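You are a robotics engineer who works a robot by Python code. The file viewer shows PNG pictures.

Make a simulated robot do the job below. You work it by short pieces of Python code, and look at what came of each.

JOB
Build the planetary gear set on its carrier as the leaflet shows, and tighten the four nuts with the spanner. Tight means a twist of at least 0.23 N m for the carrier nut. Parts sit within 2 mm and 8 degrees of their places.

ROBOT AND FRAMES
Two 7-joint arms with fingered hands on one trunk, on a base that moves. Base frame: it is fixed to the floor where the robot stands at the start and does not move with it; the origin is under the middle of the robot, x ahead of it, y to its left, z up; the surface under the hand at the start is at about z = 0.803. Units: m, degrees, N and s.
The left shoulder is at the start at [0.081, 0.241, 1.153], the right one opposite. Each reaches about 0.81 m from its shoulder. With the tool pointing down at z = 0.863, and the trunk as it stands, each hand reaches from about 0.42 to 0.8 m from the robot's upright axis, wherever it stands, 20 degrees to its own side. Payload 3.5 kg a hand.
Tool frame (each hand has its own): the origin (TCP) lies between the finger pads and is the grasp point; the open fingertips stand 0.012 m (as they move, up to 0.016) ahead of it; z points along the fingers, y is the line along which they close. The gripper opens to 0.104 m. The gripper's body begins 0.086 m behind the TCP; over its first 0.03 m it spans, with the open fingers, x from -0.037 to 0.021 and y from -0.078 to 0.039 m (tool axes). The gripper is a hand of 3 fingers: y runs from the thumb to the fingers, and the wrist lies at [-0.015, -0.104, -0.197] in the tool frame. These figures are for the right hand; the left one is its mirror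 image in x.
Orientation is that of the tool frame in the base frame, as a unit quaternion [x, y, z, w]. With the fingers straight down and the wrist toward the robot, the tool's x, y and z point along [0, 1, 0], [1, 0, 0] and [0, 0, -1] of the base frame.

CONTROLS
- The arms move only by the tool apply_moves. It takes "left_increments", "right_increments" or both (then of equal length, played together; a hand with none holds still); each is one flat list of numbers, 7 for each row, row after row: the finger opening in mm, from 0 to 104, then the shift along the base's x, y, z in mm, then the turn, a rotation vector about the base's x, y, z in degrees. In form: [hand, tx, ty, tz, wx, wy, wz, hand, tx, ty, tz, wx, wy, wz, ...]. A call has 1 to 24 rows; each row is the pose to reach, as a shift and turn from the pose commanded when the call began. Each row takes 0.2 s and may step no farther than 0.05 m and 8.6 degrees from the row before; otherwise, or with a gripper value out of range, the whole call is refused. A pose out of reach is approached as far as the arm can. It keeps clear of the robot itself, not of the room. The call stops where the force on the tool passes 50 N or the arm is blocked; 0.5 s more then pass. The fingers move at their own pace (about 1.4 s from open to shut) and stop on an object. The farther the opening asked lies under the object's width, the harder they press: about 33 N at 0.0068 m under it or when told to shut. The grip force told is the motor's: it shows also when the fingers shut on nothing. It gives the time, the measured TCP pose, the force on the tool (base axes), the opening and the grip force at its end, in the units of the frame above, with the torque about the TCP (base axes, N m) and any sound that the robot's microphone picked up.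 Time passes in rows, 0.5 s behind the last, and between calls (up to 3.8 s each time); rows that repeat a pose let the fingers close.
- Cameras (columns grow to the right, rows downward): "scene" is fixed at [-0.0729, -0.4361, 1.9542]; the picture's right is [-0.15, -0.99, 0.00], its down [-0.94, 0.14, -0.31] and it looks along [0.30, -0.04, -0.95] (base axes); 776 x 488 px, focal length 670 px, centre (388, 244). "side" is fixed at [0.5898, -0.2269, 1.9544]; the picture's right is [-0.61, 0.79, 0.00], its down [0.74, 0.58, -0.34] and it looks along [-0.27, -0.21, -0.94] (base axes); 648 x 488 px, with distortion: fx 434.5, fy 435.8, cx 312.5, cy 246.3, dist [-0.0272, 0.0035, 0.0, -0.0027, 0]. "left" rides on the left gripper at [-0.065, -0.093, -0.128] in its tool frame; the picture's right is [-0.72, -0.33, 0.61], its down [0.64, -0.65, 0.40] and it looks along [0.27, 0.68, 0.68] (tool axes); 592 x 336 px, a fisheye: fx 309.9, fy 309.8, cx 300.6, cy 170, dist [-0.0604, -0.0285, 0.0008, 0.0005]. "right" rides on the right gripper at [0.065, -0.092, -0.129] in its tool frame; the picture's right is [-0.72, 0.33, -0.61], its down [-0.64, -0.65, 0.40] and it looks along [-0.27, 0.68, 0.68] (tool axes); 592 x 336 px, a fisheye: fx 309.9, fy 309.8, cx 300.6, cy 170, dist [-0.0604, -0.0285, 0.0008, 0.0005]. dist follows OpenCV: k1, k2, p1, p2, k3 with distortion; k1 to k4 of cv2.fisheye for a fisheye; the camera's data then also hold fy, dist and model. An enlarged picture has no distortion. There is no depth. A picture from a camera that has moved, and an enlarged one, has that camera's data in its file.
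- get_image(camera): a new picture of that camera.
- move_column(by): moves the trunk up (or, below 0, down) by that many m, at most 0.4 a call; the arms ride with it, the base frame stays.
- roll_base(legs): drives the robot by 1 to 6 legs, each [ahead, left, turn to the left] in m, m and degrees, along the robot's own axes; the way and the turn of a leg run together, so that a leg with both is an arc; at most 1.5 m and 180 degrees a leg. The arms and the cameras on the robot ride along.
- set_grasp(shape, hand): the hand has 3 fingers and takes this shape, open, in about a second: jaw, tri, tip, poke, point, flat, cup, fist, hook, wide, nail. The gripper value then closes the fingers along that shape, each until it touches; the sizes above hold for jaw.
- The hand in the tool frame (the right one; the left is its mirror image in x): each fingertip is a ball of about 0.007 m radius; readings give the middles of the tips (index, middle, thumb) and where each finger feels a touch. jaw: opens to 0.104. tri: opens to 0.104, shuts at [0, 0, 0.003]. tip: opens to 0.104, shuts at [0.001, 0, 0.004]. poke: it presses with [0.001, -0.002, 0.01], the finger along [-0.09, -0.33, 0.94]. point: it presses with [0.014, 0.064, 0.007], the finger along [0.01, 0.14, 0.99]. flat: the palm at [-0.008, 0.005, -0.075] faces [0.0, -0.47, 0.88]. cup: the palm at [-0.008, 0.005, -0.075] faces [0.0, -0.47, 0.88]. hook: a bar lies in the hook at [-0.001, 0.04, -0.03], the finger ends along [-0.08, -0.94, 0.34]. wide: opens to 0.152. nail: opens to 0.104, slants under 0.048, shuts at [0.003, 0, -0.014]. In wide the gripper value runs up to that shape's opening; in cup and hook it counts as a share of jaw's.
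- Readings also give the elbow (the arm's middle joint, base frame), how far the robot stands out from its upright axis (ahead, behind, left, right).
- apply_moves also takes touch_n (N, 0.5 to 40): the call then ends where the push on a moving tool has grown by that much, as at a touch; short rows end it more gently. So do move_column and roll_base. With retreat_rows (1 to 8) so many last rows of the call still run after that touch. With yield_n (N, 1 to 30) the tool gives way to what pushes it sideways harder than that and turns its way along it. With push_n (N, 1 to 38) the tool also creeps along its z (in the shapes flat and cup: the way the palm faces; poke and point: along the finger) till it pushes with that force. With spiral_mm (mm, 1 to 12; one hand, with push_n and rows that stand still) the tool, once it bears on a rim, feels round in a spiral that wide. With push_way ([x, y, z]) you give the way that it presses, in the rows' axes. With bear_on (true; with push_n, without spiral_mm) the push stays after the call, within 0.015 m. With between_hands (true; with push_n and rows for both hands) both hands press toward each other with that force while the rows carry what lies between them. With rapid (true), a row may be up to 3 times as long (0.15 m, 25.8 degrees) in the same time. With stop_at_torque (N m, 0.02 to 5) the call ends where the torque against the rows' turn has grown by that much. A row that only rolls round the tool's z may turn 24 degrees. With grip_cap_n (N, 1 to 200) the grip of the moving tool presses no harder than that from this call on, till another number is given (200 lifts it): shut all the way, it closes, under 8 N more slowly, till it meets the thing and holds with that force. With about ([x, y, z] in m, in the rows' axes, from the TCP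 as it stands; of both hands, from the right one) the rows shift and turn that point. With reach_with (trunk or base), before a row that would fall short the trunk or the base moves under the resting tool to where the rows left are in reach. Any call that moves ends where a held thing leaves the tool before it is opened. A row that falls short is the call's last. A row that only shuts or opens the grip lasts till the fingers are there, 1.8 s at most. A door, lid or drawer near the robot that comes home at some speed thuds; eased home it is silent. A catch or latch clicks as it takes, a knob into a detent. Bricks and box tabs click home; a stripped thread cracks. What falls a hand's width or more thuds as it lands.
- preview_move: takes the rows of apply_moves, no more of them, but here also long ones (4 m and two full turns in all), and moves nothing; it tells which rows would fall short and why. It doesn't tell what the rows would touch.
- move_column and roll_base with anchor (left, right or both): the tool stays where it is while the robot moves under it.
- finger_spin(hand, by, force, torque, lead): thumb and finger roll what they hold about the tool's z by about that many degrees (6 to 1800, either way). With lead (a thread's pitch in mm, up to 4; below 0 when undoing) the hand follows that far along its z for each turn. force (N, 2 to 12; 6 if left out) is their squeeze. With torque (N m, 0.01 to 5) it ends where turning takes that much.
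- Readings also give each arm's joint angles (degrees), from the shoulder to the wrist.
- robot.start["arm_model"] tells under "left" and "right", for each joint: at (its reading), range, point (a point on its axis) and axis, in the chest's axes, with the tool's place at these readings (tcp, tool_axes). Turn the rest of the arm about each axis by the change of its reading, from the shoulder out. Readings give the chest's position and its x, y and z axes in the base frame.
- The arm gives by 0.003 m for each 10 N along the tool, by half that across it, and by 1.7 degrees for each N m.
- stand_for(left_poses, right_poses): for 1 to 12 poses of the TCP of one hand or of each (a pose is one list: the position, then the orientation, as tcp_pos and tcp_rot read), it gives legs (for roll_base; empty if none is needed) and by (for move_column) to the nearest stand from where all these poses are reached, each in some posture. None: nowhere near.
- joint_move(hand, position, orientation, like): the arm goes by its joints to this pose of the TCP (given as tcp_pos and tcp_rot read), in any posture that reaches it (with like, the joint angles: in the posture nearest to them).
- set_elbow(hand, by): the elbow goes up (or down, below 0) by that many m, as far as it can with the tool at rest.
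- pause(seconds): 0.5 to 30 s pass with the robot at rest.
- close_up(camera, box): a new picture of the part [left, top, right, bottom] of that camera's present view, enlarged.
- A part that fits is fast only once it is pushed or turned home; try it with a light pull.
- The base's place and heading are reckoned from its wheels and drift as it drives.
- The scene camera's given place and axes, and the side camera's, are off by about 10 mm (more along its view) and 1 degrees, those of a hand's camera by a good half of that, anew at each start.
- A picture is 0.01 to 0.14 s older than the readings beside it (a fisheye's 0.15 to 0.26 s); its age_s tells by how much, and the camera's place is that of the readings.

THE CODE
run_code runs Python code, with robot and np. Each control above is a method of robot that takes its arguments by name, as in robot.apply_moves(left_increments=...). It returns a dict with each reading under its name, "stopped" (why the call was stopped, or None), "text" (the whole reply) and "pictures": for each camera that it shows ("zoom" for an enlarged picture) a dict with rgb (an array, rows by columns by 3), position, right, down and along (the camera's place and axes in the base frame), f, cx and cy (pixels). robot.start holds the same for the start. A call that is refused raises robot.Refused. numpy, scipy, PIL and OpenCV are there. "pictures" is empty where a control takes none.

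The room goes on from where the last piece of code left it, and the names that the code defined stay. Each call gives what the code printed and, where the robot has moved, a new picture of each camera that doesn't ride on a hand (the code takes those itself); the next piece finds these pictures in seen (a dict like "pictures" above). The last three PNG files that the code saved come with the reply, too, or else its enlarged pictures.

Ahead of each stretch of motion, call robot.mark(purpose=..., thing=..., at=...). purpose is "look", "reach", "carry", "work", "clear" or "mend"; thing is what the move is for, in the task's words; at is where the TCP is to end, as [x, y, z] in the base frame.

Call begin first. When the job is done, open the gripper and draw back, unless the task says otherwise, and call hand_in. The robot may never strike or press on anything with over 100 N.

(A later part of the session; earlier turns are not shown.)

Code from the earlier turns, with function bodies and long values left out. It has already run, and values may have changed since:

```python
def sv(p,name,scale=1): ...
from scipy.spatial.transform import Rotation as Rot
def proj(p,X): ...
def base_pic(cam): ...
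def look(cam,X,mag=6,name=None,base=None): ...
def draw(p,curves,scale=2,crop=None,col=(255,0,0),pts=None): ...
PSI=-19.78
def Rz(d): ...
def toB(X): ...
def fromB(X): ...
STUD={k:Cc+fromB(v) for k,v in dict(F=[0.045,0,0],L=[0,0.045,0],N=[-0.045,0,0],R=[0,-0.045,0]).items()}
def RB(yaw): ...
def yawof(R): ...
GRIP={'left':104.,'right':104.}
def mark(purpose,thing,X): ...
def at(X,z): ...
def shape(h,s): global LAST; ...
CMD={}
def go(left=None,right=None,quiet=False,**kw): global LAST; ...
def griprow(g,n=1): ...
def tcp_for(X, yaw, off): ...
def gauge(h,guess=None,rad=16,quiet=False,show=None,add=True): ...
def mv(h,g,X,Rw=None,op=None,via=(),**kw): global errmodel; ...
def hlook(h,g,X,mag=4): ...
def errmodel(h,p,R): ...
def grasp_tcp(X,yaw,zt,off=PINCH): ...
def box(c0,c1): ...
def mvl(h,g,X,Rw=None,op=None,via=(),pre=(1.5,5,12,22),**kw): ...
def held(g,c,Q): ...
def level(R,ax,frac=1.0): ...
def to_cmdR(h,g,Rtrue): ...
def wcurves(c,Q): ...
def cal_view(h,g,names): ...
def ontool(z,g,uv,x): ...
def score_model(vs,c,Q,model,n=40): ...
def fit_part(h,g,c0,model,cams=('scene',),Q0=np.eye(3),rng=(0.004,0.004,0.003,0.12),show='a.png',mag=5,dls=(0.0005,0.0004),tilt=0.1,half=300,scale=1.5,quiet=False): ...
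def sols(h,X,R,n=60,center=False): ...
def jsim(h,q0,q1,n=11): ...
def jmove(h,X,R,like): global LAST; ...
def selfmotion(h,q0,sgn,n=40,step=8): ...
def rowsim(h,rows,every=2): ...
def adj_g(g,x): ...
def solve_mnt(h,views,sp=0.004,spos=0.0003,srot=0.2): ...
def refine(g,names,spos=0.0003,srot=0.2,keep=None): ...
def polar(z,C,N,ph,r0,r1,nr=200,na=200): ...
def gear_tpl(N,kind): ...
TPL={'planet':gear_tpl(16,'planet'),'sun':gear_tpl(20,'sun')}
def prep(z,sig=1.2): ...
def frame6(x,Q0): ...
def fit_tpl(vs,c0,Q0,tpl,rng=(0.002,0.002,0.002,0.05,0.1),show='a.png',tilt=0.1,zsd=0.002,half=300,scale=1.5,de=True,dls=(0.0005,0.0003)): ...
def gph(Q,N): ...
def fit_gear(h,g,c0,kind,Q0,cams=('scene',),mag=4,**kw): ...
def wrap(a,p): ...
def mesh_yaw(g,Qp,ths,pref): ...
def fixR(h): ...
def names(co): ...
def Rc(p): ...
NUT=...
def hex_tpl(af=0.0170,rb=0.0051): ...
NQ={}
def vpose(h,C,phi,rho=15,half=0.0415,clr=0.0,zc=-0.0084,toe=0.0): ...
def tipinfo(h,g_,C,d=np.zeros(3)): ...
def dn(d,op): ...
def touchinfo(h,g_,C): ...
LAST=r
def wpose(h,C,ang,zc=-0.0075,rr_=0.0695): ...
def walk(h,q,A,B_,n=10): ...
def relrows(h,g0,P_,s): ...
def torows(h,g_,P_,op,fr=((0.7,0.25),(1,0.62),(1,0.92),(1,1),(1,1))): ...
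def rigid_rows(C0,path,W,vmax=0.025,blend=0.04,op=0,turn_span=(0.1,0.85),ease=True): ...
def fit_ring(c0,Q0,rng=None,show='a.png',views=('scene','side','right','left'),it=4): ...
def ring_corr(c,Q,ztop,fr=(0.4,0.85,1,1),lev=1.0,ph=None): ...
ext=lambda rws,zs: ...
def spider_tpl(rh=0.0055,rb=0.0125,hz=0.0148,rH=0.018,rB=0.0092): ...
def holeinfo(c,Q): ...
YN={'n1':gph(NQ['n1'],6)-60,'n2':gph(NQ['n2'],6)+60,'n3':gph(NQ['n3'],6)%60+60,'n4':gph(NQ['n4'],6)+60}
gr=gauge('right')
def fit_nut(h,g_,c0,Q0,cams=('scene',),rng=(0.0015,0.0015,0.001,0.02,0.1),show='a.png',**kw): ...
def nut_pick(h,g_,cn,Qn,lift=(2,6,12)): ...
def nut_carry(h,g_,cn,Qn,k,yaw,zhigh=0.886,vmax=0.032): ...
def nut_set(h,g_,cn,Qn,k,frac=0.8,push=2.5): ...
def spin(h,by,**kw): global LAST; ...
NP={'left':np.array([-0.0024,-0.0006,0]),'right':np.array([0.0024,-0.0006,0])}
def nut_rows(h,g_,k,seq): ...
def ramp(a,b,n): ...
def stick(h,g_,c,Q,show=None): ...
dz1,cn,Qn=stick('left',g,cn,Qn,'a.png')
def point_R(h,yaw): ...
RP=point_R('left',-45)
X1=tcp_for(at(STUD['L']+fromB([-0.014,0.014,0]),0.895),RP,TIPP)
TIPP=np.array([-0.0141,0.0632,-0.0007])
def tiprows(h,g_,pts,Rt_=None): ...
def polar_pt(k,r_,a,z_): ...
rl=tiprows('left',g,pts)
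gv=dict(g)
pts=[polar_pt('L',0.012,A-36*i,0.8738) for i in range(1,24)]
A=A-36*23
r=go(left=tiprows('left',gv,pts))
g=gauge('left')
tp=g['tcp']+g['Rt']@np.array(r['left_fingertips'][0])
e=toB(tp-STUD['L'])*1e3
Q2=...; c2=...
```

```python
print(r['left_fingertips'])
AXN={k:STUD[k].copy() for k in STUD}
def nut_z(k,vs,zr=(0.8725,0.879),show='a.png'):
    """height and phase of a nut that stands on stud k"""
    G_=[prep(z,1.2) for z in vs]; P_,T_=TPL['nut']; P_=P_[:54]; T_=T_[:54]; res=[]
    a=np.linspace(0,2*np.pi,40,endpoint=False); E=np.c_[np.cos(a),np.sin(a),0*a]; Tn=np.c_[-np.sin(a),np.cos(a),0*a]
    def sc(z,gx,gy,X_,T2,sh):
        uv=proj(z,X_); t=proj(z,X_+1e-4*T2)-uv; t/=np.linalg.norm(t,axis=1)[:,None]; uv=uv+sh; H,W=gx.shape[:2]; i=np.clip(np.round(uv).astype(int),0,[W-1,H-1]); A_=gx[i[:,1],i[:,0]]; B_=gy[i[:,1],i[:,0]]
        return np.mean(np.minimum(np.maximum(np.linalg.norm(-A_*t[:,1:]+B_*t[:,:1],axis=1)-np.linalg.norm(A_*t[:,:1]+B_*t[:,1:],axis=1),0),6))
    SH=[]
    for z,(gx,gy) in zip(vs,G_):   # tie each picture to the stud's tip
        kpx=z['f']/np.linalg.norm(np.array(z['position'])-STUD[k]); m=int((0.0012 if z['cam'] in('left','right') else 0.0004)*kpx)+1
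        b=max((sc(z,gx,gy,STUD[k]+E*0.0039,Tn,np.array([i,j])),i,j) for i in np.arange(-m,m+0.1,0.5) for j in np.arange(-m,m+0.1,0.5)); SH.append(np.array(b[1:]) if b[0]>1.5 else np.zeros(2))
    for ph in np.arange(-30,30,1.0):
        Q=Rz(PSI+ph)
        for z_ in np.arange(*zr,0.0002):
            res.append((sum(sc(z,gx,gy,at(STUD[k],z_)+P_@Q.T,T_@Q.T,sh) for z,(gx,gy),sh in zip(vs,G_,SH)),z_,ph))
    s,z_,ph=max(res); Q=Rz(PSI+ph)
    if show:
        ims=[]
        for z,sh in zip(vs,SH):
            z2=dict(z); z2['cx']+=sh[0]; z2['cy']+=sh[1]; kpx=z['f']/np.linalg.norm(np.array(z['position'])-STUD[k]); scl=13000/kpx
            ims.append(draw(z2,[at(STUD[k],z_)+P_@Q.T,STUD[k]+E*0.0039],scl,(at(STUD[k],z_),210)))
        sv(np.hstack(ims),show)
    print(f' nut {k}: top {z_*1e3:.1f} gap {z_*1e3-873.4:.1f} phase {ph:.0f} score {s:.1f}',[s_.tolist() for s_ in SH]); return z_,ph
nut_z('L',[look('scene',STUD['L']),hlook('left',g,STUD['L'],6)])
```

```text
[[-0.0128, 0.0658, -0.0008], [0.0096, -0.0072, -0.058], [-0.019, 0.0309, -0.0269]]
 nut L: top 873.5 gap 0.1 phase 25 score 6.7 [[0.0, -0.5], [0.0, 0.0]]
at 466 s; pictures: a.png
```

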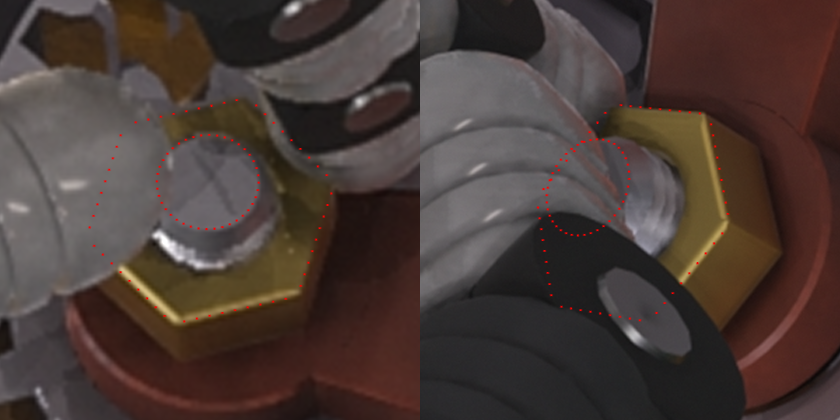

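```python
def nut_reach_rows(h,g_,k):
    X1=grasp_tcp(NUT[k],YN[k],0.802,NP[h]); d=(X1-g_['tcp'])*1e3; w=np.degrees(Rot.from_matrix(RB(YN[k])@g_['Rt'].T).as_rotvec())
    return X1,np.array([[27,d[0]*a,d[1]*a,d[2]*b,*(w*a)] for a,b in((0.3,0.0),(0.7,0.08),(1,0.25),(1,0.5),(1,0.75),(1,0.92),(1,1),(1,1))])
X1,rr=nut_reach_rows('right',gr,'n2')
mark('reach','nut',X1)
pts=[polar_pt('L',0.017,A,0.877),polar_pt('L',0.018,A,0.893)]+[at(STUD['L']+fromB([0.01-0.03*f_,-0.01+0.12*f_,0]),0.905) for f_ in(0.12,0.42,0.72,0.93,1)]
rl=tiprows('left',gv,pts)
r=go(left=rl,right=rr)
g=gauge('left'); gr=gauge('right')
nut_z('L',[look('scene',STUD['L']),look('side',STUD['L'])],show='b.png')
cn,Qn=fit_nut('right',gr,NUT['n2'],NQ['n2'],tilt=0.01)
print(np.round(np.array(r['right_fingertips'])*1e3,1).tolist())
```

```text
read-cmd [0.2 0.3 1. ]
  read-cmd [ 1.4  2.1 -0.8]
left t=468.4 B=[ 443.6 -139.1  914.1] yaw=-45.1 tilt=[6.  5.6] F=[-0.6 -0.1  0.2] T=[-0.    0.01 -0.05] open=96.0 gf=0.1 q=[96.1, 66.3, -91.3, 124.3, 79.0, -59.0, 14.1]
right t=468.4 B=[ 452.7 -534.   802.3] yaw=45.1 tilt=[-0.1 -0.1] F=[-0.2 -0.7 -0.2] T=[0. 0. 0.] open=27.6 gf=0.0 q=[46.2, 55.8, -57.9, 121.4, 49.5, -55.4, 15.6]
  > left joints allow a turn about the tool's z of: [190.0, -140.0]
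  > right joints allow a turn about the tool's z of: [80.0, -200.0]
 gauge {'scene': 4, 'side': 4} rms px 0.23 TRUE [ 443.15 -138.73  914.17] yaw -45.03 | -read [ 1.5 -4.2 -3.5] -fk [ 1.6 -4.  -4.4] -cmd [ 1.7 -3.9 -2.5]
 gauge {'scene': 4, 'side': 4} rms px 0.12 TRUE [ 451.13 -534.5   802.53] yaw 45.11 | -read [-0.6 -6.6 -3.4] -fk [ 0.8 -6.  -4. ] -cmd [ 0.9 -4.5 -4.1]
 nut L: top 873.7 gap 0.3 phase 26 score 12.0 [[1.0, 1.0], [0.0, -1.0]]
 nut B [ 447.71 -532.39  811.4 ] axis [-0.029  0.009] phase -15.44 off [ 3.89 -0.92 -8.87] ax [ 0.025 -0.014] ([67, 84], 0.064)
[[2.1, 20.2, -14.6], [-8.6, -2.4, -47.3], [1.6, -22.2, -14.7]]
at 468 s; pictures: scene, side, b.png, a.png
```

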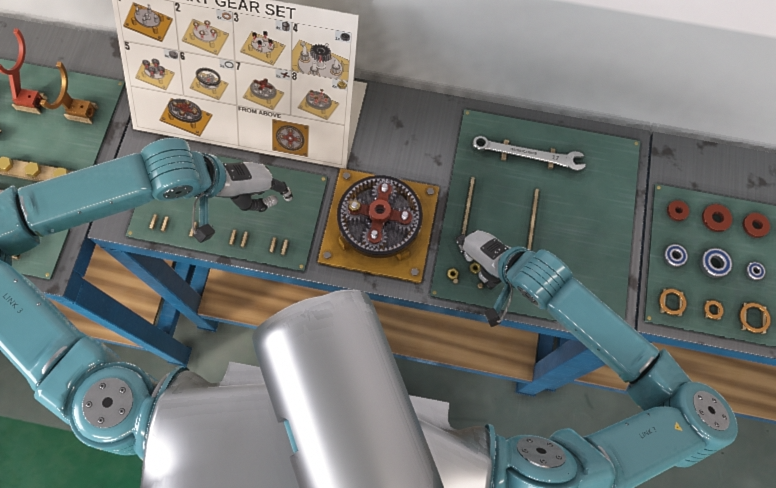

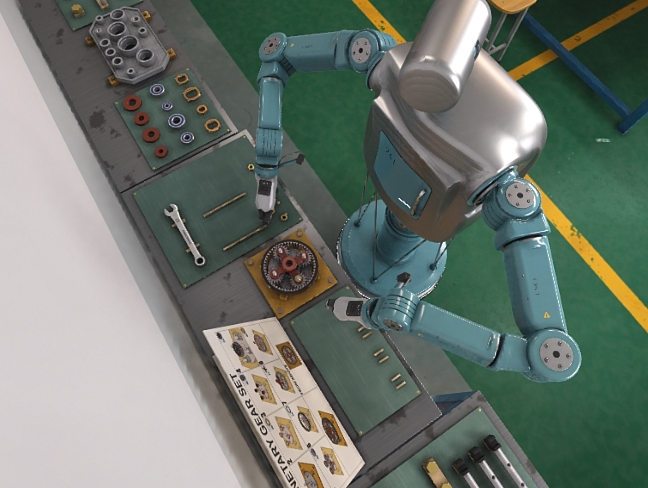

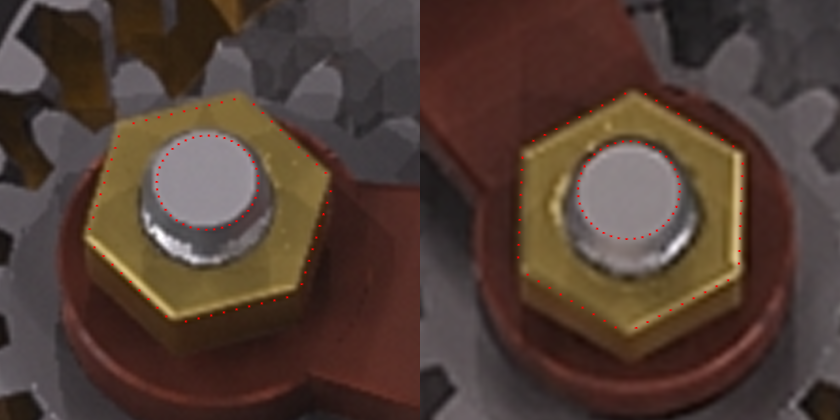

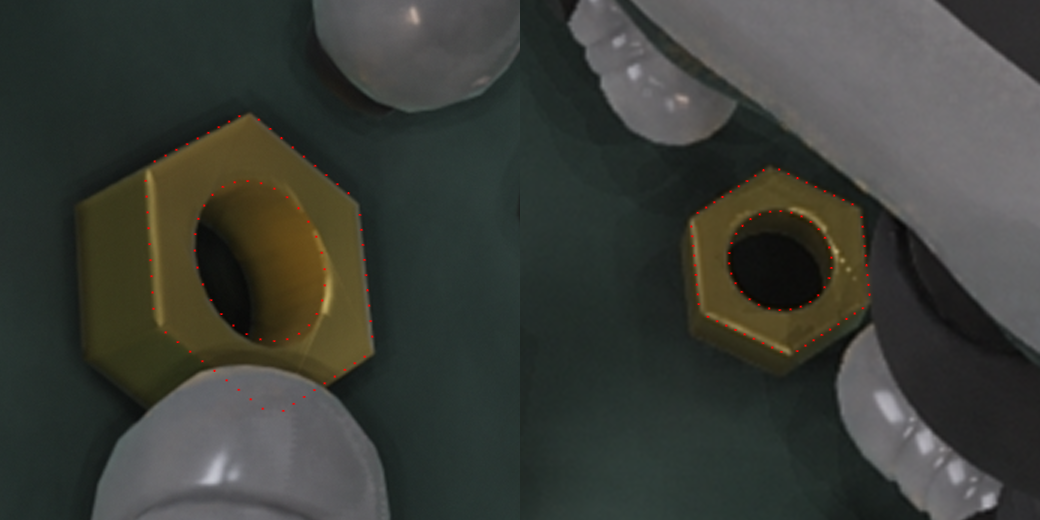

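```python
r=nut_pick('right',gr,cn,Qn)
mark('carry','nut',gr['tcp']+[0,0,0.012])
r=go(right=[[0,0,0,z_,0,0,0] for z_ in(3,9,17,22)])
gr=gauge('right')
cn,Qn=fit_nut('right',gr,gr['tcp']+gr['Rt']@np.array([0.002,-0.0005,-0.0155]),Qn,rng=(0.003,0.003,0.003,0.25,0.2),tilt=0.3,zsd=0.005,show='b.png')
o_,a_=held(gr,cn,Qn)
if r.get('right_touch') and r['right_finger_force']>3 and np.hypot(*a_[:2])<0.2 and 0.009<r['right_opening']<0.016:
    gr,cn,Qn=nut_carry('right',gr,cn,Qn,'R',45)
```

```text
trim [-1.3  1.2 -0. ] -4.7
  (resync)
  read-cmd [ 0.4  0.7 -3.6]
right t=469.3 B=[ 450.2 -534.2  794.7] yaw=45.1 tilt=[-0.  -0.2] F=[-0.6 -1.1  3.3] T=[ 0.01 -0.01  0.  ] open=26.9 gf=0.1 q=[45.4, 55.4, -58.3, 120.8, 48.5, -54.6, 15.6]
  > right_touch: [[0.0057, 0.0163, -0.0063], -, [0.0007, -0.022, -0.0069]]
  > right joints allow a turn about the tool's z of: [80.0, -200.0]
  (resync)
  read-cmd [-0.4  1.  -0.4]
right t=470.7 B=[ 449.5 -532.7  794.8] yaw=45.1 tilt=[-0.  -0.2] F=[-0.7 -0.6  3.3] T=[ 0.03 -0.01 -0.03] open=14.0 gf=5.2 q=[45.4, 55.3, -58.3, 120.8, 48.4, -54.6, 15.6]
  > right_touch: [[0.0028, 0.0096, -0.0104], -, [0.0018, -0.0106, -0.0138]]
  > right joints allow a turn about the tool's z of: [80.0, -200.0]
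[[3.3, 12.3, -13.9], [-9.4, -4.0, -50.9], [2.2, -15.2, -15.2]]
  read-cmd [ 1.8 -1.7 -1.1]
right t=472.0 B=[ 451.5 -534.3  816.2] yaw=45.1 tilt=[-0.  -0.2] F=[0.6 0.5 0.3] T=[-0.05  0.    0.04] open=12.5 gf=4.7 q=[47.4, 56.3, -57.0, 122.9, 50.9, -57.3, 16.1]
  > right_touch: [[0.0019, 0.0079, -0.0135], -, [0.0014, -0.0091, -0.0142]]
  > right joints allow a turn about the tool's z of: [80.0, -200.0]
 gauge {'scene': 4, 'side': 4} rms px 0.13 TRUE [ 450.98 -534.22  816.01] yaw 45.08 | -read [ 0.4 -6.1 -3.8] -fk [ 0.9 -5.4 -4.2] -cmd [ 2.1 -7.7 -4.9]
 nut B [ 448.95 -531.78  831.81] axis [0.009 0.069] phase -15.4 off [  3.11   0.31 -15.81] ax [0.039 0.057] ([61, 51], 0.065)
   [ 49  56 -56 124  52 -60  17] [ 0.23 -0.84  1.02] 0.0
   [ 64  28 -61 112  48 -76  26] [ 0.32 -0.72  1.01] 0.0
   [ 63  28 -61 111  46 -75  26] [ 0.32 -0.72  1.  ] 0.0
  read-cmd [ 1.1  0.6 -1. ]
right t=474.1 B=[ 499.6 -391.9  875.7] yaw=45.1 tilt=[-0.1 -0.1] F=[0.5 0.1 0.5] T=[-0.01 -0.    0.02] open=12.5 gf=5.0 q=[62.9, 27.4, -60.8, 110.4, 46.1, -75.4, 25.0]
  > right_touch: [[0.0033, 0.0081, -0.013], -, [0.0029, -0.0087, -0.0143]]
  > right joints allow a turn about the tool's z of: [150.0, -180.0]
 gauge {'scene': 4, 'side': 4} rms px 0.21 TRUE [ 499.17 -392.71  875.57] yaw 45.03 | -read [ 0.8 -7.5 -3.6] -fk [ 0.9 -6.6 -4. ] -cmd [ 1.9 -7.  -4.6]
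 nut B [ 497.72 -390.23  890.9 ] axis [0.01  0.071] phase -15.91 off [  2.77   0.73 -15.34] ax [0.042 0.058] ([63, 38], 0.06)
bottom err [0.05 1.41 3.19]
at 474 s; pictures: scene, side, b.png, a.png
```

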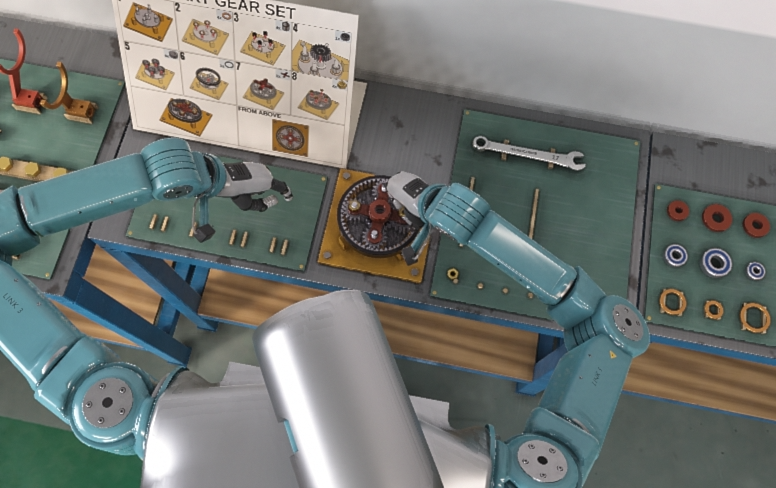

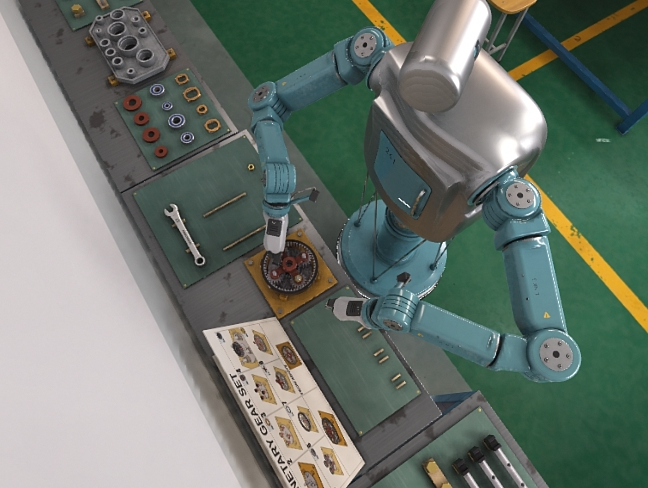

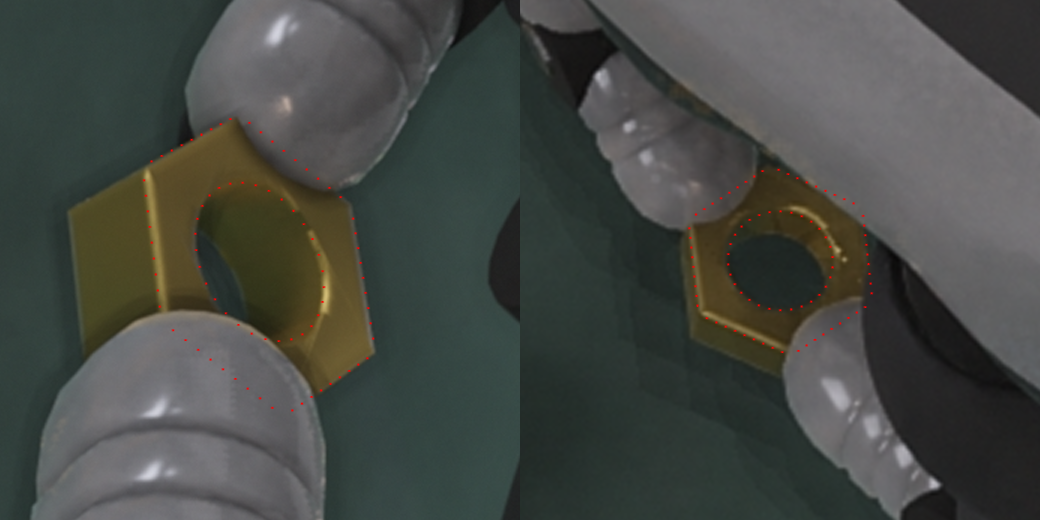

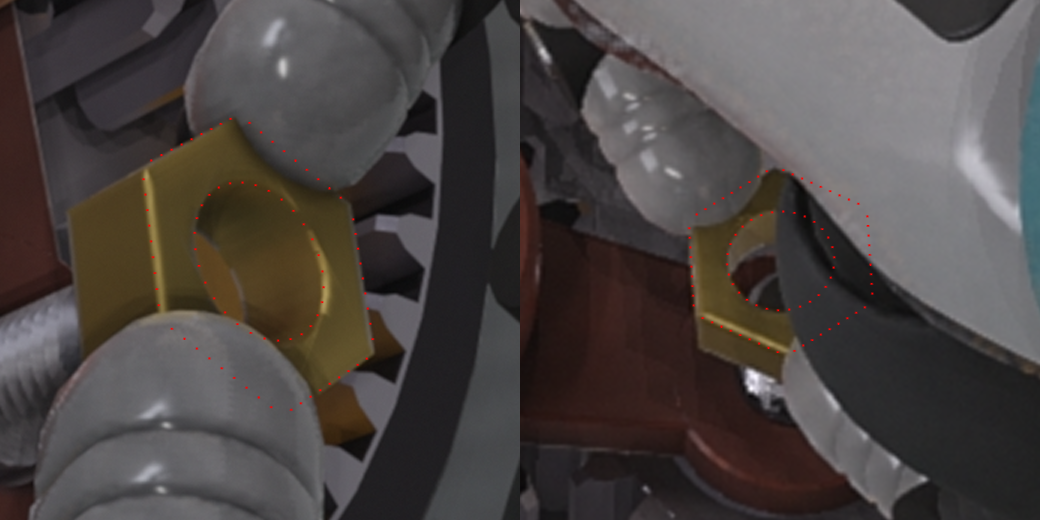

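```python
import inspect
print(LAST['text'])
print('yaw',yawof(gr['Rt']))
g_=gauge('right')
c_,Q_=fit_nut('right',g_,cn,Qn,rng=(0.002,0.002,0.002,0.1,0.1),tilt=0.3,zsd=0.005)
print('bottom err',np.round(toB(c_-0.0084*Q_[:,2]-STUD['R'])*1e3,2))
sv(base_pic('scene'),'b.png',1.5)
```

```text
clock: 474.1
left_tcp_pos: [0.3702, -0.2763, 0.9178]
left_tcp_rot: [0.973, 0.217, -0.013, -0.07]
left_wrist_force: [0.0, 0.7, -0.1]
left_ft_torque: [-0.01, 0.0, 0.01]
left_opening: 0.096
left_finger_force: 0.0
left_shape: point
left_fingertips: [[-0.0143, 0.0616, 0.0007], [0.0096, -0.0072, -0.058], [-0.019, 0.0309, -0.0269]]
left_joint angles: [96.1, 66.3, -91.3, 124.3, 79.0, -59.0, 14.1]
left_elbow: [0.2584, 0.0637, 1.1443]
right_tcp_pos: [0.3386, -0.5311, 0.8792]
right_tcp_rot: [0.535, 0.845, -0.001, 0.001]
right_wrist_force: [0.5, -0.1, 0.5]
right_ft_torque: [-0.01, 0.0, 0.02]
right_opening: 0.0125
right_finger_force: 5.0
right_shape: nail
right_fingertips: [[0.0033, 0.0123, -0.0139], [-0.0092, -0.0039, -0.0564], [0.0022, -0.0152, -0.0152]]
right_touch: [[0.0033, 0.0081, -0.013], -, [0.0029, -0.0087, -0.0143]]
right_joint angles: [62.9, 27.4, -60.8, 110.4, 46.1, -75.4, 25.0]
right_elbow: [0.0602, -0.7807, 0.9989]
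right joints allow a turn about the tool's z of: [150.0, -180.0]
trunk travel left (down, up): [-0.252, 0.502]
robot x, y, heading: [-0.124, -0.3383, -18.8]
stands out: [0.539, 0.24, 0.569, 0.427]
chest position: [-0.0616, -0.3625, 1.1587]
chest axes: [[0.9331, -0.3175, -0.1692], [0.3221, 0.9467, 0.0], [0.1602, -0.0545, 0.9856]]
yaw 45.02939624355207
 gauge {'scene': 4, 'side': 4} rms px 0.2 TRUE [ 499.2  -392.71  875.6 ] yaw 45.03 | -read [ 0.8 -7.5 -3.6] -fk [ 1.  -6.6 -3.9] -cmd [ 2.  -7.  -4.6]
 nut B [ 497.67 -390.21  890.97] axis [0.009 0.066] phase -15.86 off [  2.83   0.69 -15.38] ax [0.04  0.054] ([61, 38], 0.051)
bottom err [0.02 1.46 3.25]
at 474 s; pictures: a.png, b.png
```

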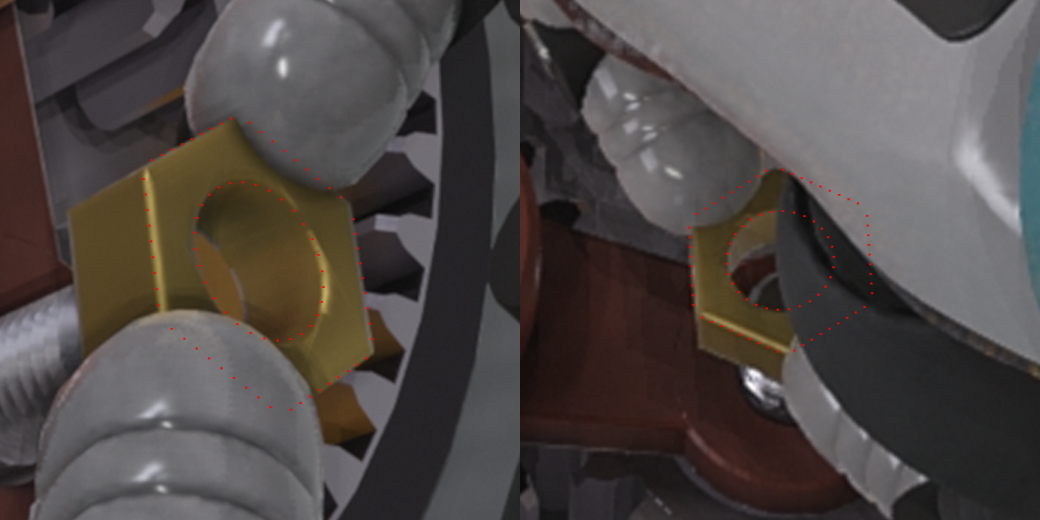

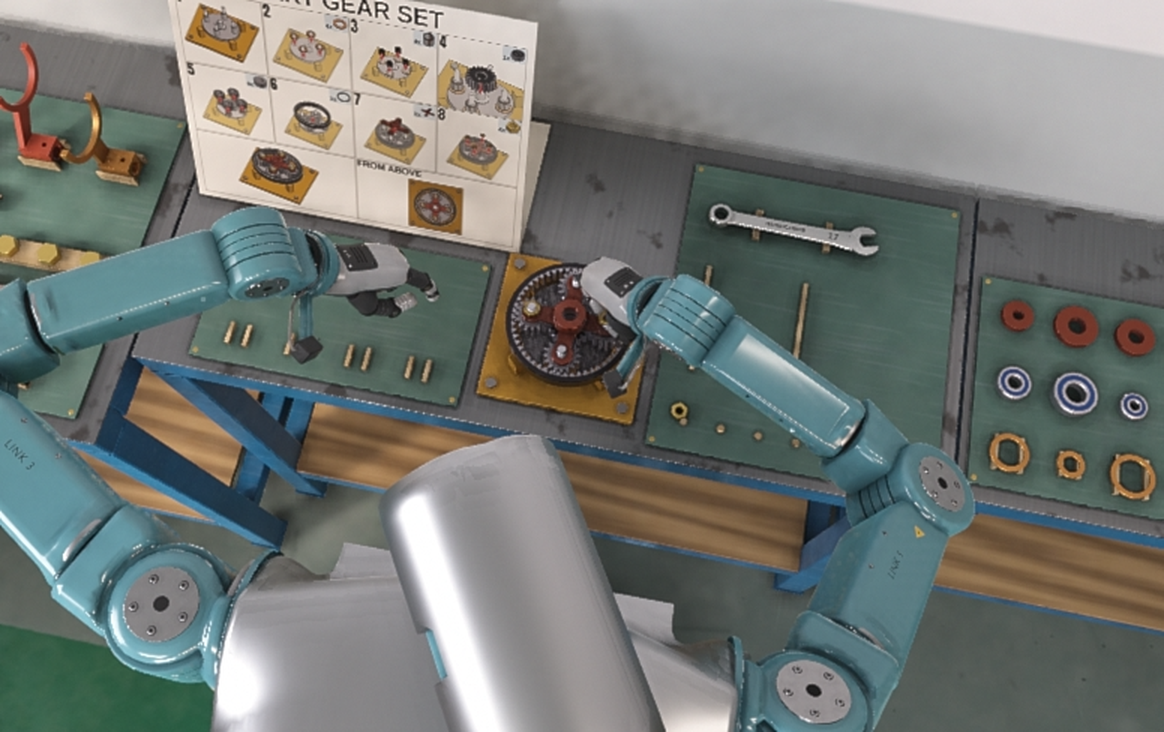

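```python
def nut_down(h,g_,cn,Qn,k,frac=0.8,depth=0.0095,tn=2.0):
    off,ax=held(g_,cn,Qn); Rt_=level(g_['Rt'],np.array([ax[0]*0.5,ax[1],ax[2]]),frac); ob=off-0.0084*ax
    Tg=tcp_for(STUD[k]+[0,0,0.0008],Rt_,ob); d=(Tg-g_['tcp'])*1e3; w=np.degrees(Rot.from_matrix(Rt_@g_['Rt'].T).as_rotvec())
    print('trim',np.round(toB(d),2),np.round(w,1)); mark('carry','nut',Tg-[0,0,depth])
    rows=[[0,d[0]*0.7,d[1]*0.7,d[2]*0.3,*(w*0.7)],[0,d[0],d[1],d[2]*0.65,*w],[0,*d,*w]]
    D=depth*1e3+0.8
    rows+=[[0,d[0],d[1],d[2]-x_,*w] for x_ in (1.5,3.3,5.5,D-2.4,D-0.8,D)]
    r=go(**{h:rows},touch_n=tn)
    g2=gauge(h); Q0=g2['Rt']@g_['Rt'].T@Qn
    c,Q=fit_nut(h,g2,g2['tcp']+g2['Rt']@off,Q0,rng=(0.002,0.002,0.003,0.15,0.15),tilt=0.3,zsd=0.005)
    print('bottom err',np.round(toB(c-0.0084*Q[:,2]-STUD[k])*1e3,2)); return g2,c,Q
gr,cn,Qn=nut_down('right',g_,c_,Q_,'R')
```

```text
trim [ 0.11 -1.16 -2.5 ] [ 1.9 -1.8 -0. ]
  read-cmd [ 0.9 -0.3 -1.3]
right t=476.3 B=[ 499.4 -394.   862.6] yaw=45.1 tilt=[ 2.3 -1.1] F=[-0.1 -0.5  0.2] T=[ 0.01 -0.02  0.02] open=12.4 gf=5.3 q=[59.9, 29.0, -60.5, 110.8, 44.6, -71.0, 24.3]
  > right_touch: [[0.0028, 0.0078, -0.0132], -, [0.0017, -0.0089, -0.0138]]
  > right joints allow a turn about the tool's z of: [70.0, -180.0]
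 gauge {'scene': 4, 'side': 4} rms px 0.18 TRUE [ 499.45 -393.68  862.38] yaw 45.07 | -read [ 1.2 -6.4 -3.7] -fk [ 1.5 -6.4 -3.7] -cmd [ 2.1 -6.8 -5. ]
 nut B [ 497.17 -392.18  878.44] axis [0.032 0.133] phase -16.09 off [  2.95   0.12 -16.02] ax [0.088 0.157] ([56, 45], 0.094)
bottom err [-0.67 -1.06 -9.22]
at 476 s; pictures: scene, side, a.png
```

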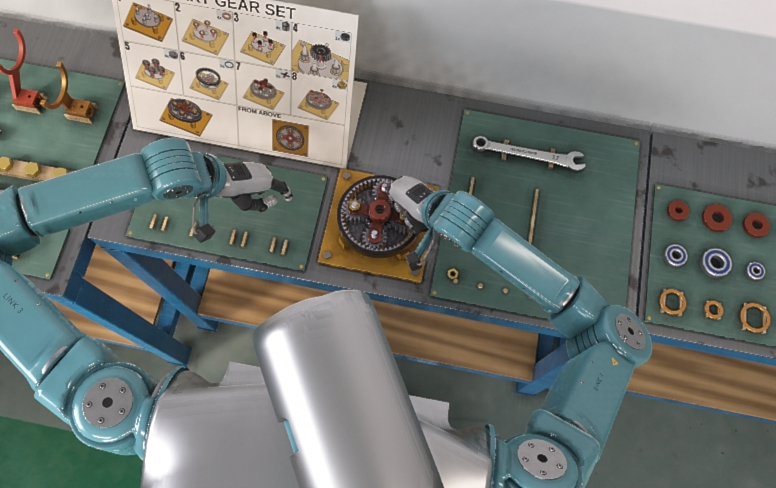

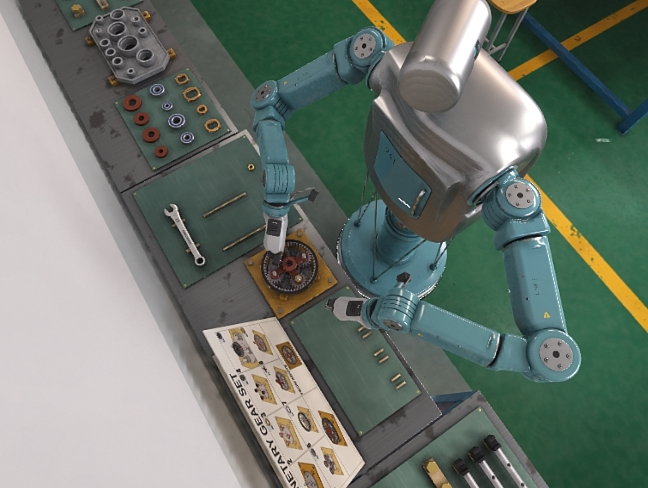

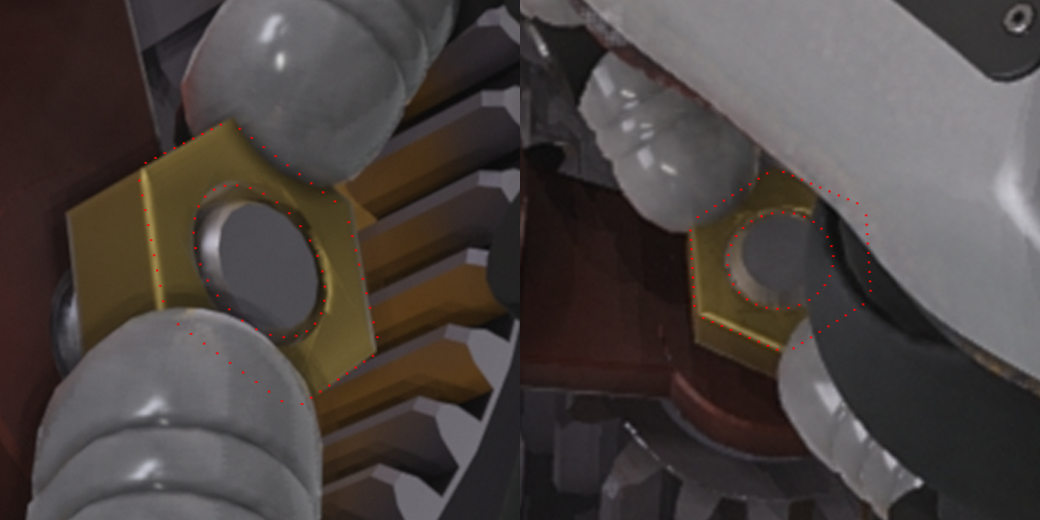

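```python
def nut_twist(h,g_,cn,Qn,k,y1,push=2.5):
    y0=yawof(g_['Rt']); z0=g_['tcp'][2]; n=int(np.ceil(abs(y1-y0)/8.0))
    seq=[(0,y0+(y1-y0)*t,z0-0.0012*min(1,t*3)) for t in np.linspace(0,1,n+1)[1:]]
    rows=nut_rows(h,g_,k,seq); print(np.round(rows,1)); rowsim(h,rows,4)
    mark('work','nut',g_['tcp']+rows[-1,1:4]/1e3)
    r=go(**{h:rows},push_n=push,push_way=[0,0,-1]); fixR(h)
    g2=gauge(h); off,ax=held(g_,cn,Qn)
    c,Q=fit_nut(h,g2,at(STUD[k],0.8772),Rz(PSI+gph(Qn,6)+y1-y0),rng=(0.001,0.001,0.002,0.05,0.52),tilt=0.1,zsd=0.003)
    return g2,c,Q
gr,cn,Qn=nut_twist('right',gr,cn,Qn,'R',-15)
```

```text
[[  0.    0.1  -0.2  -0.4  -1.8   1.8  -7.5]
 [  0.   -0.1  -0.4  -0.9  -1.7   2.  -15. ]
 [  0.   -0.3  -0.7  -1.1  -1.5   2.1 -22.5]
 [  0.   -0.6  -0.9  -1.1  -1.4   2.2 -30. ]
 [  0.   -0.9  -1.   -1.1  -1.3   2.3 -37.6]
 [  0.   -1.2  -1.2  -1.1  -1.1   2.4 -45.1]
 [  0.   -1.6  -1.3  -1.   -1.    2.5 -52.6]
 [  0.   -1.9  -1.4  -1.   -0.8   2.5 -60.1]]
   [ 60  26 -61 112  39 -78  33] [ 0.32 -0.71  0.99] 0.0
   [ 58  18 -62 113  20 -97  61] [ 0.32 -0.67  0.97] 0.0
   [  57   10  -63  108   11 -112   77] [ 0.32 -0.63  0.96] 0.0
  (resync)
  read-cmd [ 0.3 -0.1 -1.6]
right t=478.4 B=[ 496.8 -394.7  861.1] yaw=-15.3 tilt=[0.2 0.1] F=[-0.4 -1.   1.7] T=[-0.02 -0.02 -0.01] open=12.8 gf=5.3 q=[55.9, 9.7, -61.2, 107.6, 9.7, -112.2, 75.9]
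  > right_touch: [[0.0009, 0.0076, -0.0094], -, [0.0021, -0.0095, -0.0149]]
  > right joints allow a turn about the tool's z of: [90.0, -240.0]
 gauge {'scene': 4, 'side': 4} rms px 0.12 TRUE [ 496.74 -394.52  860.64] yaw -15.23 | -read [ 0.5 -5.6 -4.2] -fk [ 0.3 -5.8 -4.3] -cmd [ 0.4 -5.7 -4.2]
 nut B [ 497.95 -392.27  877.05] axis [0.074 0.056] phase -17.38 off [  2.54   0.54 -16.4 ] ax [0.077 0.055] ([55, 15], 0.072)
at 478 s; pictures: scene, side, a.png
```

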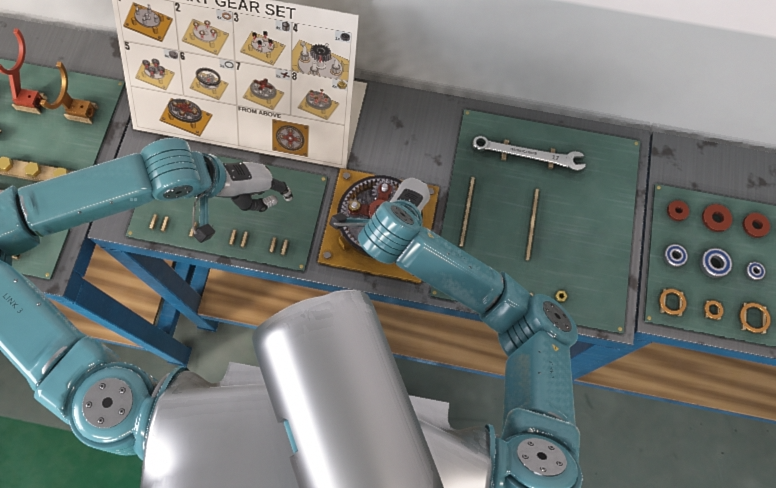

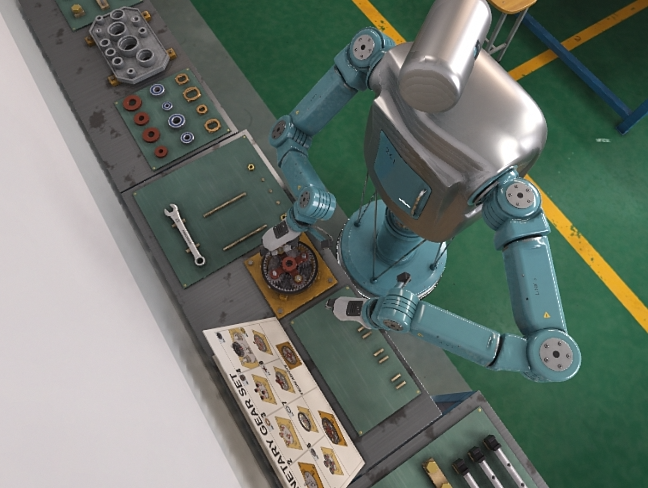

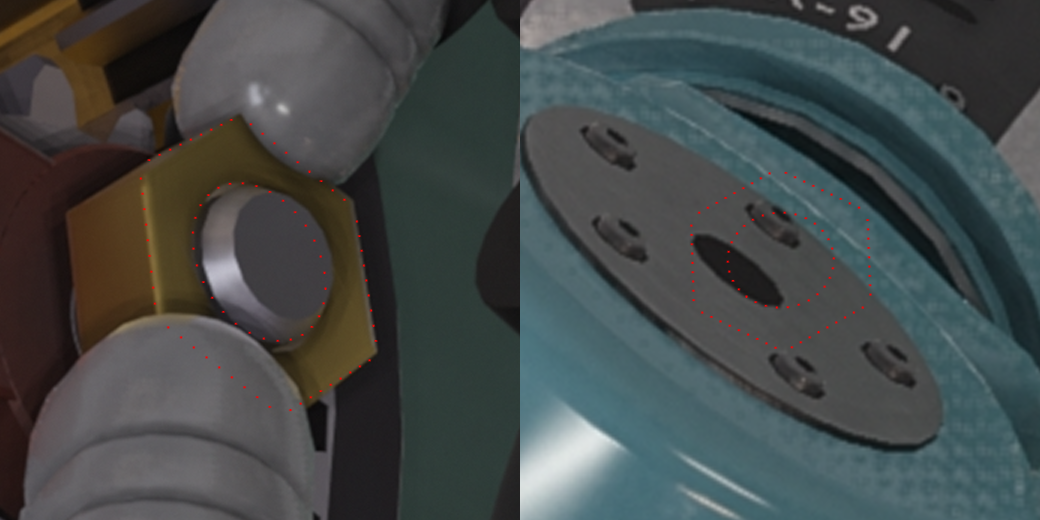

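```python
print({k:np.round(toB(v)*1e3,1) for k,v in NUT.items()},YN)
def nut_next(h,g_,k,zhigh=0.888):
    X1=grasp_tcp(NUT[k],YN[k],0.802,NP[h]); p0_=g_['tcp']; Rcm=to_cmdR(h,g_,RB(YN[k]))
    mark('clear','nut',at(p0_,zhigh))
    go(**{h:[[27,0,0,0,0,0,0],[27,0,0,0.5,0,0,0]]},quiet=True)
    g1=dict(g_); g1['tcp']=p0_+[0,0,0.0005]
    rows=mv(h,g1,X1,Rcm,27,via=[(at(p0_,zhigh),None,27,0.012),(at(X1,zhigh-0.004),Rcm,27,0.03)],vmax=0.035)
    rows=np.vstack([rows,rows[-1:]]); return X1,rows
h='right'; k='n3'
X1=grasp_tcp(NUT[k],YN[k],0.802,NP[h]); p0_=gr['tcp']; Rcm=to_cmdR(h,gr,RB(YN[k]))
rows=mv(h,gr,X1,Rcm,27,via=[(at(p0_,0.888),None,27,0.012),(at(X1,0.884),Rcm,27,0.03)],vmax=0.035)
print(len(rows)); print(np.round(np.c_[rows[:,0],[toB(gr['tcp']*1e3+r_[1:4]) for r_ in rows],rows[:,6]],1)); rowsim(h,rows,3)
```

```text
{'n1': array([ 476.3, -117. ,  811.4]), 'n2': array([ 447.6, -532.3,  811.7]), 'n3': array([ 428.4, -494.6,  811.4]), 'n4': array([ 426.6, -689.7,  811.8])} {'n1': np.float64(-49.838616866233494), 'n2': np.float64(44.87587074385912), 'n3': np.float64(89.8197096111176), 'n4': np.float64(66.458425663064)}
18
[[  15.2  496.7 -394.5  876.     0. ]
 [  26.5  492.5 -400.8  887.2    6.6]
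 [  27.   487.3 -408.3  887.4   14.6]
 [  27.   482.2 -415.9  887.1   22.6]
 [  27.   477.1 -423.5  886.8   30.6]
 [  27.   471.9 -431.   886.5   38.6]
 [  27.   466.8 -438.6  886.2   46.6]
 [  27.   461.7 -446.2  885.9   54.6]
 [  27.   456.5 -453.7  885.6   62.6]
 [  27.   451.4 -461.3  885.2   70.6]
 [  27.   446.3 -468.9  884.9   78.6]
 [  27.   441.1 -476.4  883.8   86.6]
 [  27.   436.  -484.   880.2   94.6]
 [  27.   430.9 -491.6  869.5  102.6]
 [  27.   429.4 -493.9  836.7  105.1]
 [  27.   429.5 -494.   814.5  105.1]
 [  27.   429.5 -494.   804.2  105.1]
 [  27.   429.5 -494.   801.9  105.1]]
   [  57    9  -60  109   11 -114   75] [ 0.32 -0.62  0.96] 0.0
   [  57   21  -57  120   22 -103   59] [ 0.31 -0.68  0.97] 0.0
   [ 55  33 -54 125  38 -87  38] [ 0.29 -0.74  0.98] 0.0
   [ 56  42 -52 123  58 -74  11] [ 0.28 -0.78  1.  ] 0.0
   [ 57  46 -52 117  79 -71 -21] [ 0.27 -0.8   1.02] 0.0
   [ 52  46 -55 110  82 -68 -40] [ 0.26 -0.8   1.  ] 0.0
   [ 51  45 -56 108  82 -66 -42] [ 0.25 -0.8   0.99] 0.0
at 478 s; pictures: none, as the robot has not moved
```

```python
def nut_next(h,g_,k,zhigh=0.888):
    X1=grasp_tcp(NUT[k],YN[k],0.802,NP[h]); p0_=g_['tcp']; Rcm=to_cmdR(h,g_,RB(YN[k]))
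    rows=mv(h,g_,X1,Rcm,27,via=[(at(p0_,zhigh),None,27,0.012),(at(X1,zhigh-0.004),Rcm,27,0.03)],vmax=0.035); rows[:,0]=27
    rows=np.vstack([[[27,0,0,0,0,0,0],[27,0,0,2,0,0,0]],rows,rows[-1:]]); mark('reach','nut',X1)
    go(**{h:rows}); g2=gauge(h)
    c,Q=fit_nut(h,g2,NUT[k],NQ[k],cams=('scene','side'),tilt=0.005,zsd=0.0005)
    return g2,c,Q
gr,cn,Qn=nut_next('right',gr,'n3')
_=nut_z('R',[look('scene',STUD['R']),look('side',STUD['R'])],show='b.png')
```

```text
read-cmd [ 1.3  0.3 -1.2]
right t=483.6 B=[ 432.3 -493.8  801.2] yaw=89.9 tilt=[ 0.4 -0.3] F=[-0.3  0.4  0.7] T=[-0.04  0.01  0.02] open=26.5 gf=0.0 q=[51.3, 46.2, -57.2, 108.2, 82.5, -64.9, -42.3]
  > right joints allow a turn about the tool's z of: [120.0, -160.0]
 gauge {'scene': 4, 'side': 4} rms px 0.11 TRUE [ 431.61 -495.    801.26] yaw 89.84 | -read [ 1.2 -7.1 -3.6] -fk [ 2.2 -6.1 -3.5] -cmd [ 2.5 -6.8 -4.8]
 nut B [ 428.5  -494.72  810.79] axis [-0.029 -0.005] phase 29.88 off [ 3.08  0.32 -9.54] ax [ 0.026 -0.001] ([76, 69, 8], 0.099)
 nut R: top 878.3 gap 4.9 phase -12 score 12.0 [[1.0, 1.0], [1.0, 1.0]]
at 484 s; pictures: scene, side, a.png, b.png
```

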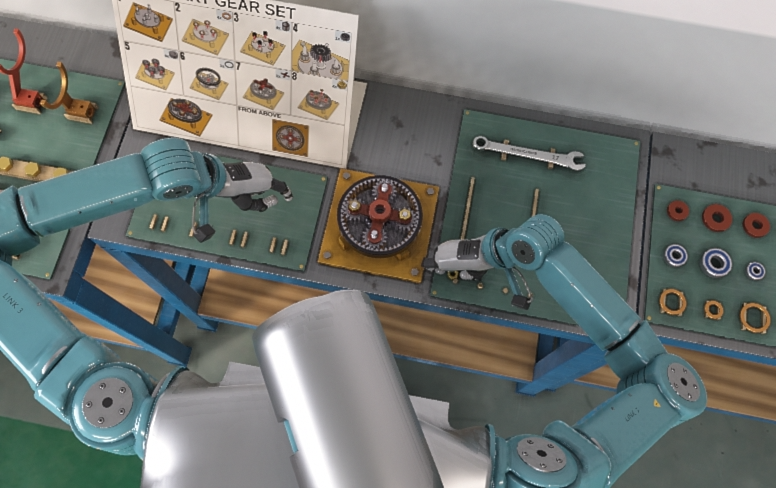

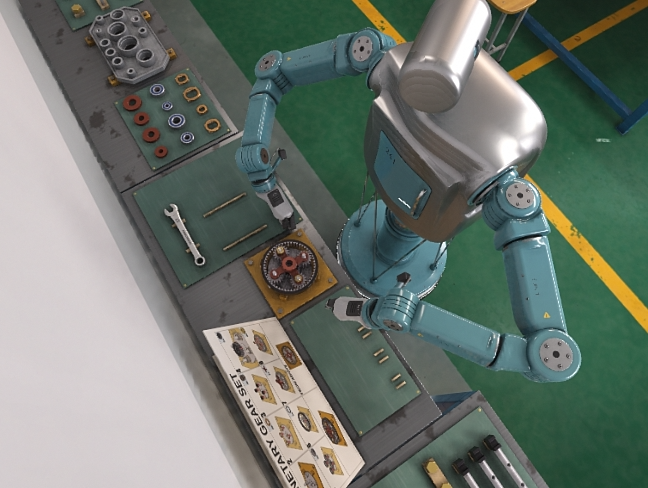

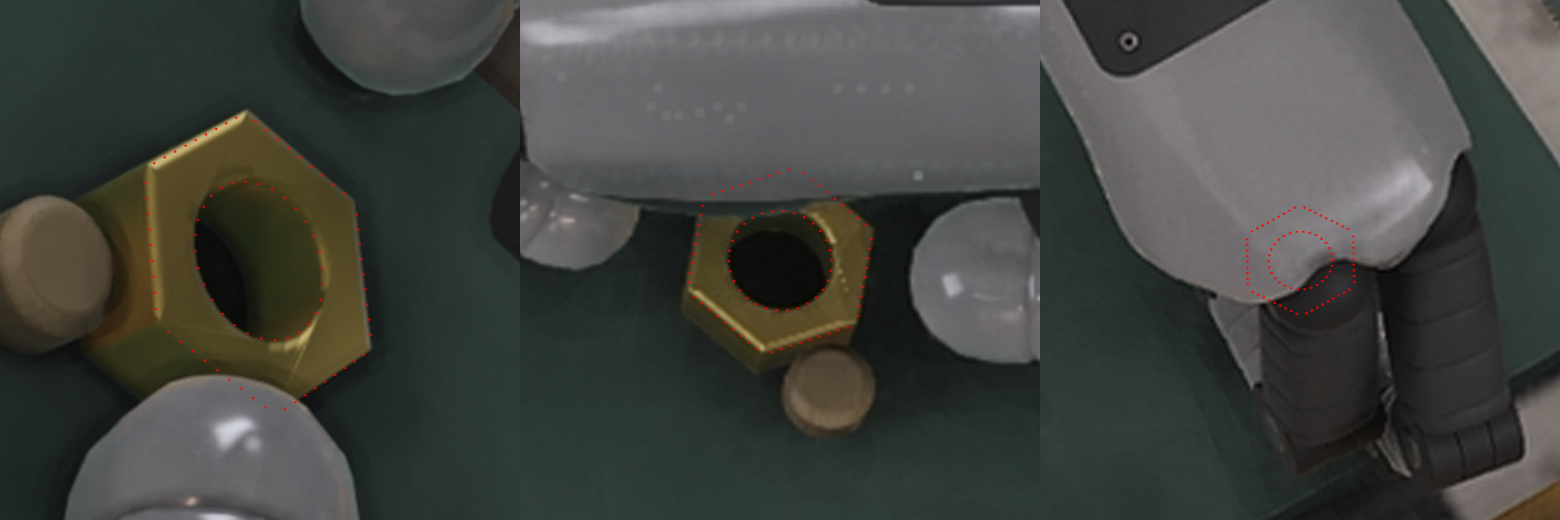

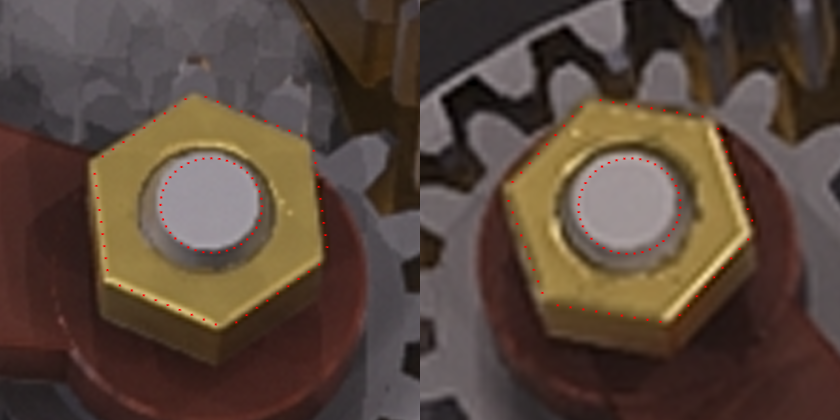

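```python
mark('reach','nut',at(gr['tcp'],0.797))
r=nut_pick('right',gr,cn,Qn)
print(r['right_finger_force'],r['right_opening'],r.get('right_touch'))
```

```text
trim [-0.8  0.3 -0. ] -3.5
  (resync)
  read-cmd [-0.4  0.7 -3.7]
right t=484.5 B=[ 429.7 -493.2  795.2] yaw=89.7 tilt=[ 0.5 -0.4] F=[0.9 0.  2.3] T=[ 0.   -0.01 -0.04] open=26.9 gf=0.0 q=[50.8, 45.9, -57.4, 107.8, 82.0, -64.2, -42.7]
  > right_touch: [[0.0059, 0.0154, -0.0072], -, [0.0013, -0.0221, -0.0071]]
  > right joints allow a turn about the tool's z of: [120.0, -160.0]
  (resync)
  read-cmd [ 0.1 -1.1 -0.6]
right t=485.9 B=[ 430.6 -494.3  795.2] yaw=89.7 tilt=[ 0.5 -0.4] F=[0.8 0.4 2.4] T=[ 0.01  0.01 -0.02] open=14.2 gf=5.2 q=[50.7, 45.9, -57.4, 107.8, 81.9, -64.2, -42.7]
  > right_touch: [[0.0026, 0.0114, -0.0113], -, [0.0031, -0.0102, -0.0123]]
  > right joints allow a turn about the tool's z of: [120.0, -160.0]
[[3.7, 13.2, -14.0], [-8.5, -3.6, -50.8], [2.9, -14.6, -14.6]]
5.2 0.0142 [[0.0026, 0.0114, -0.0113], None, [0.0031, -0.0102, -0.0123]]
at 486 s; pictures: scene, side
```

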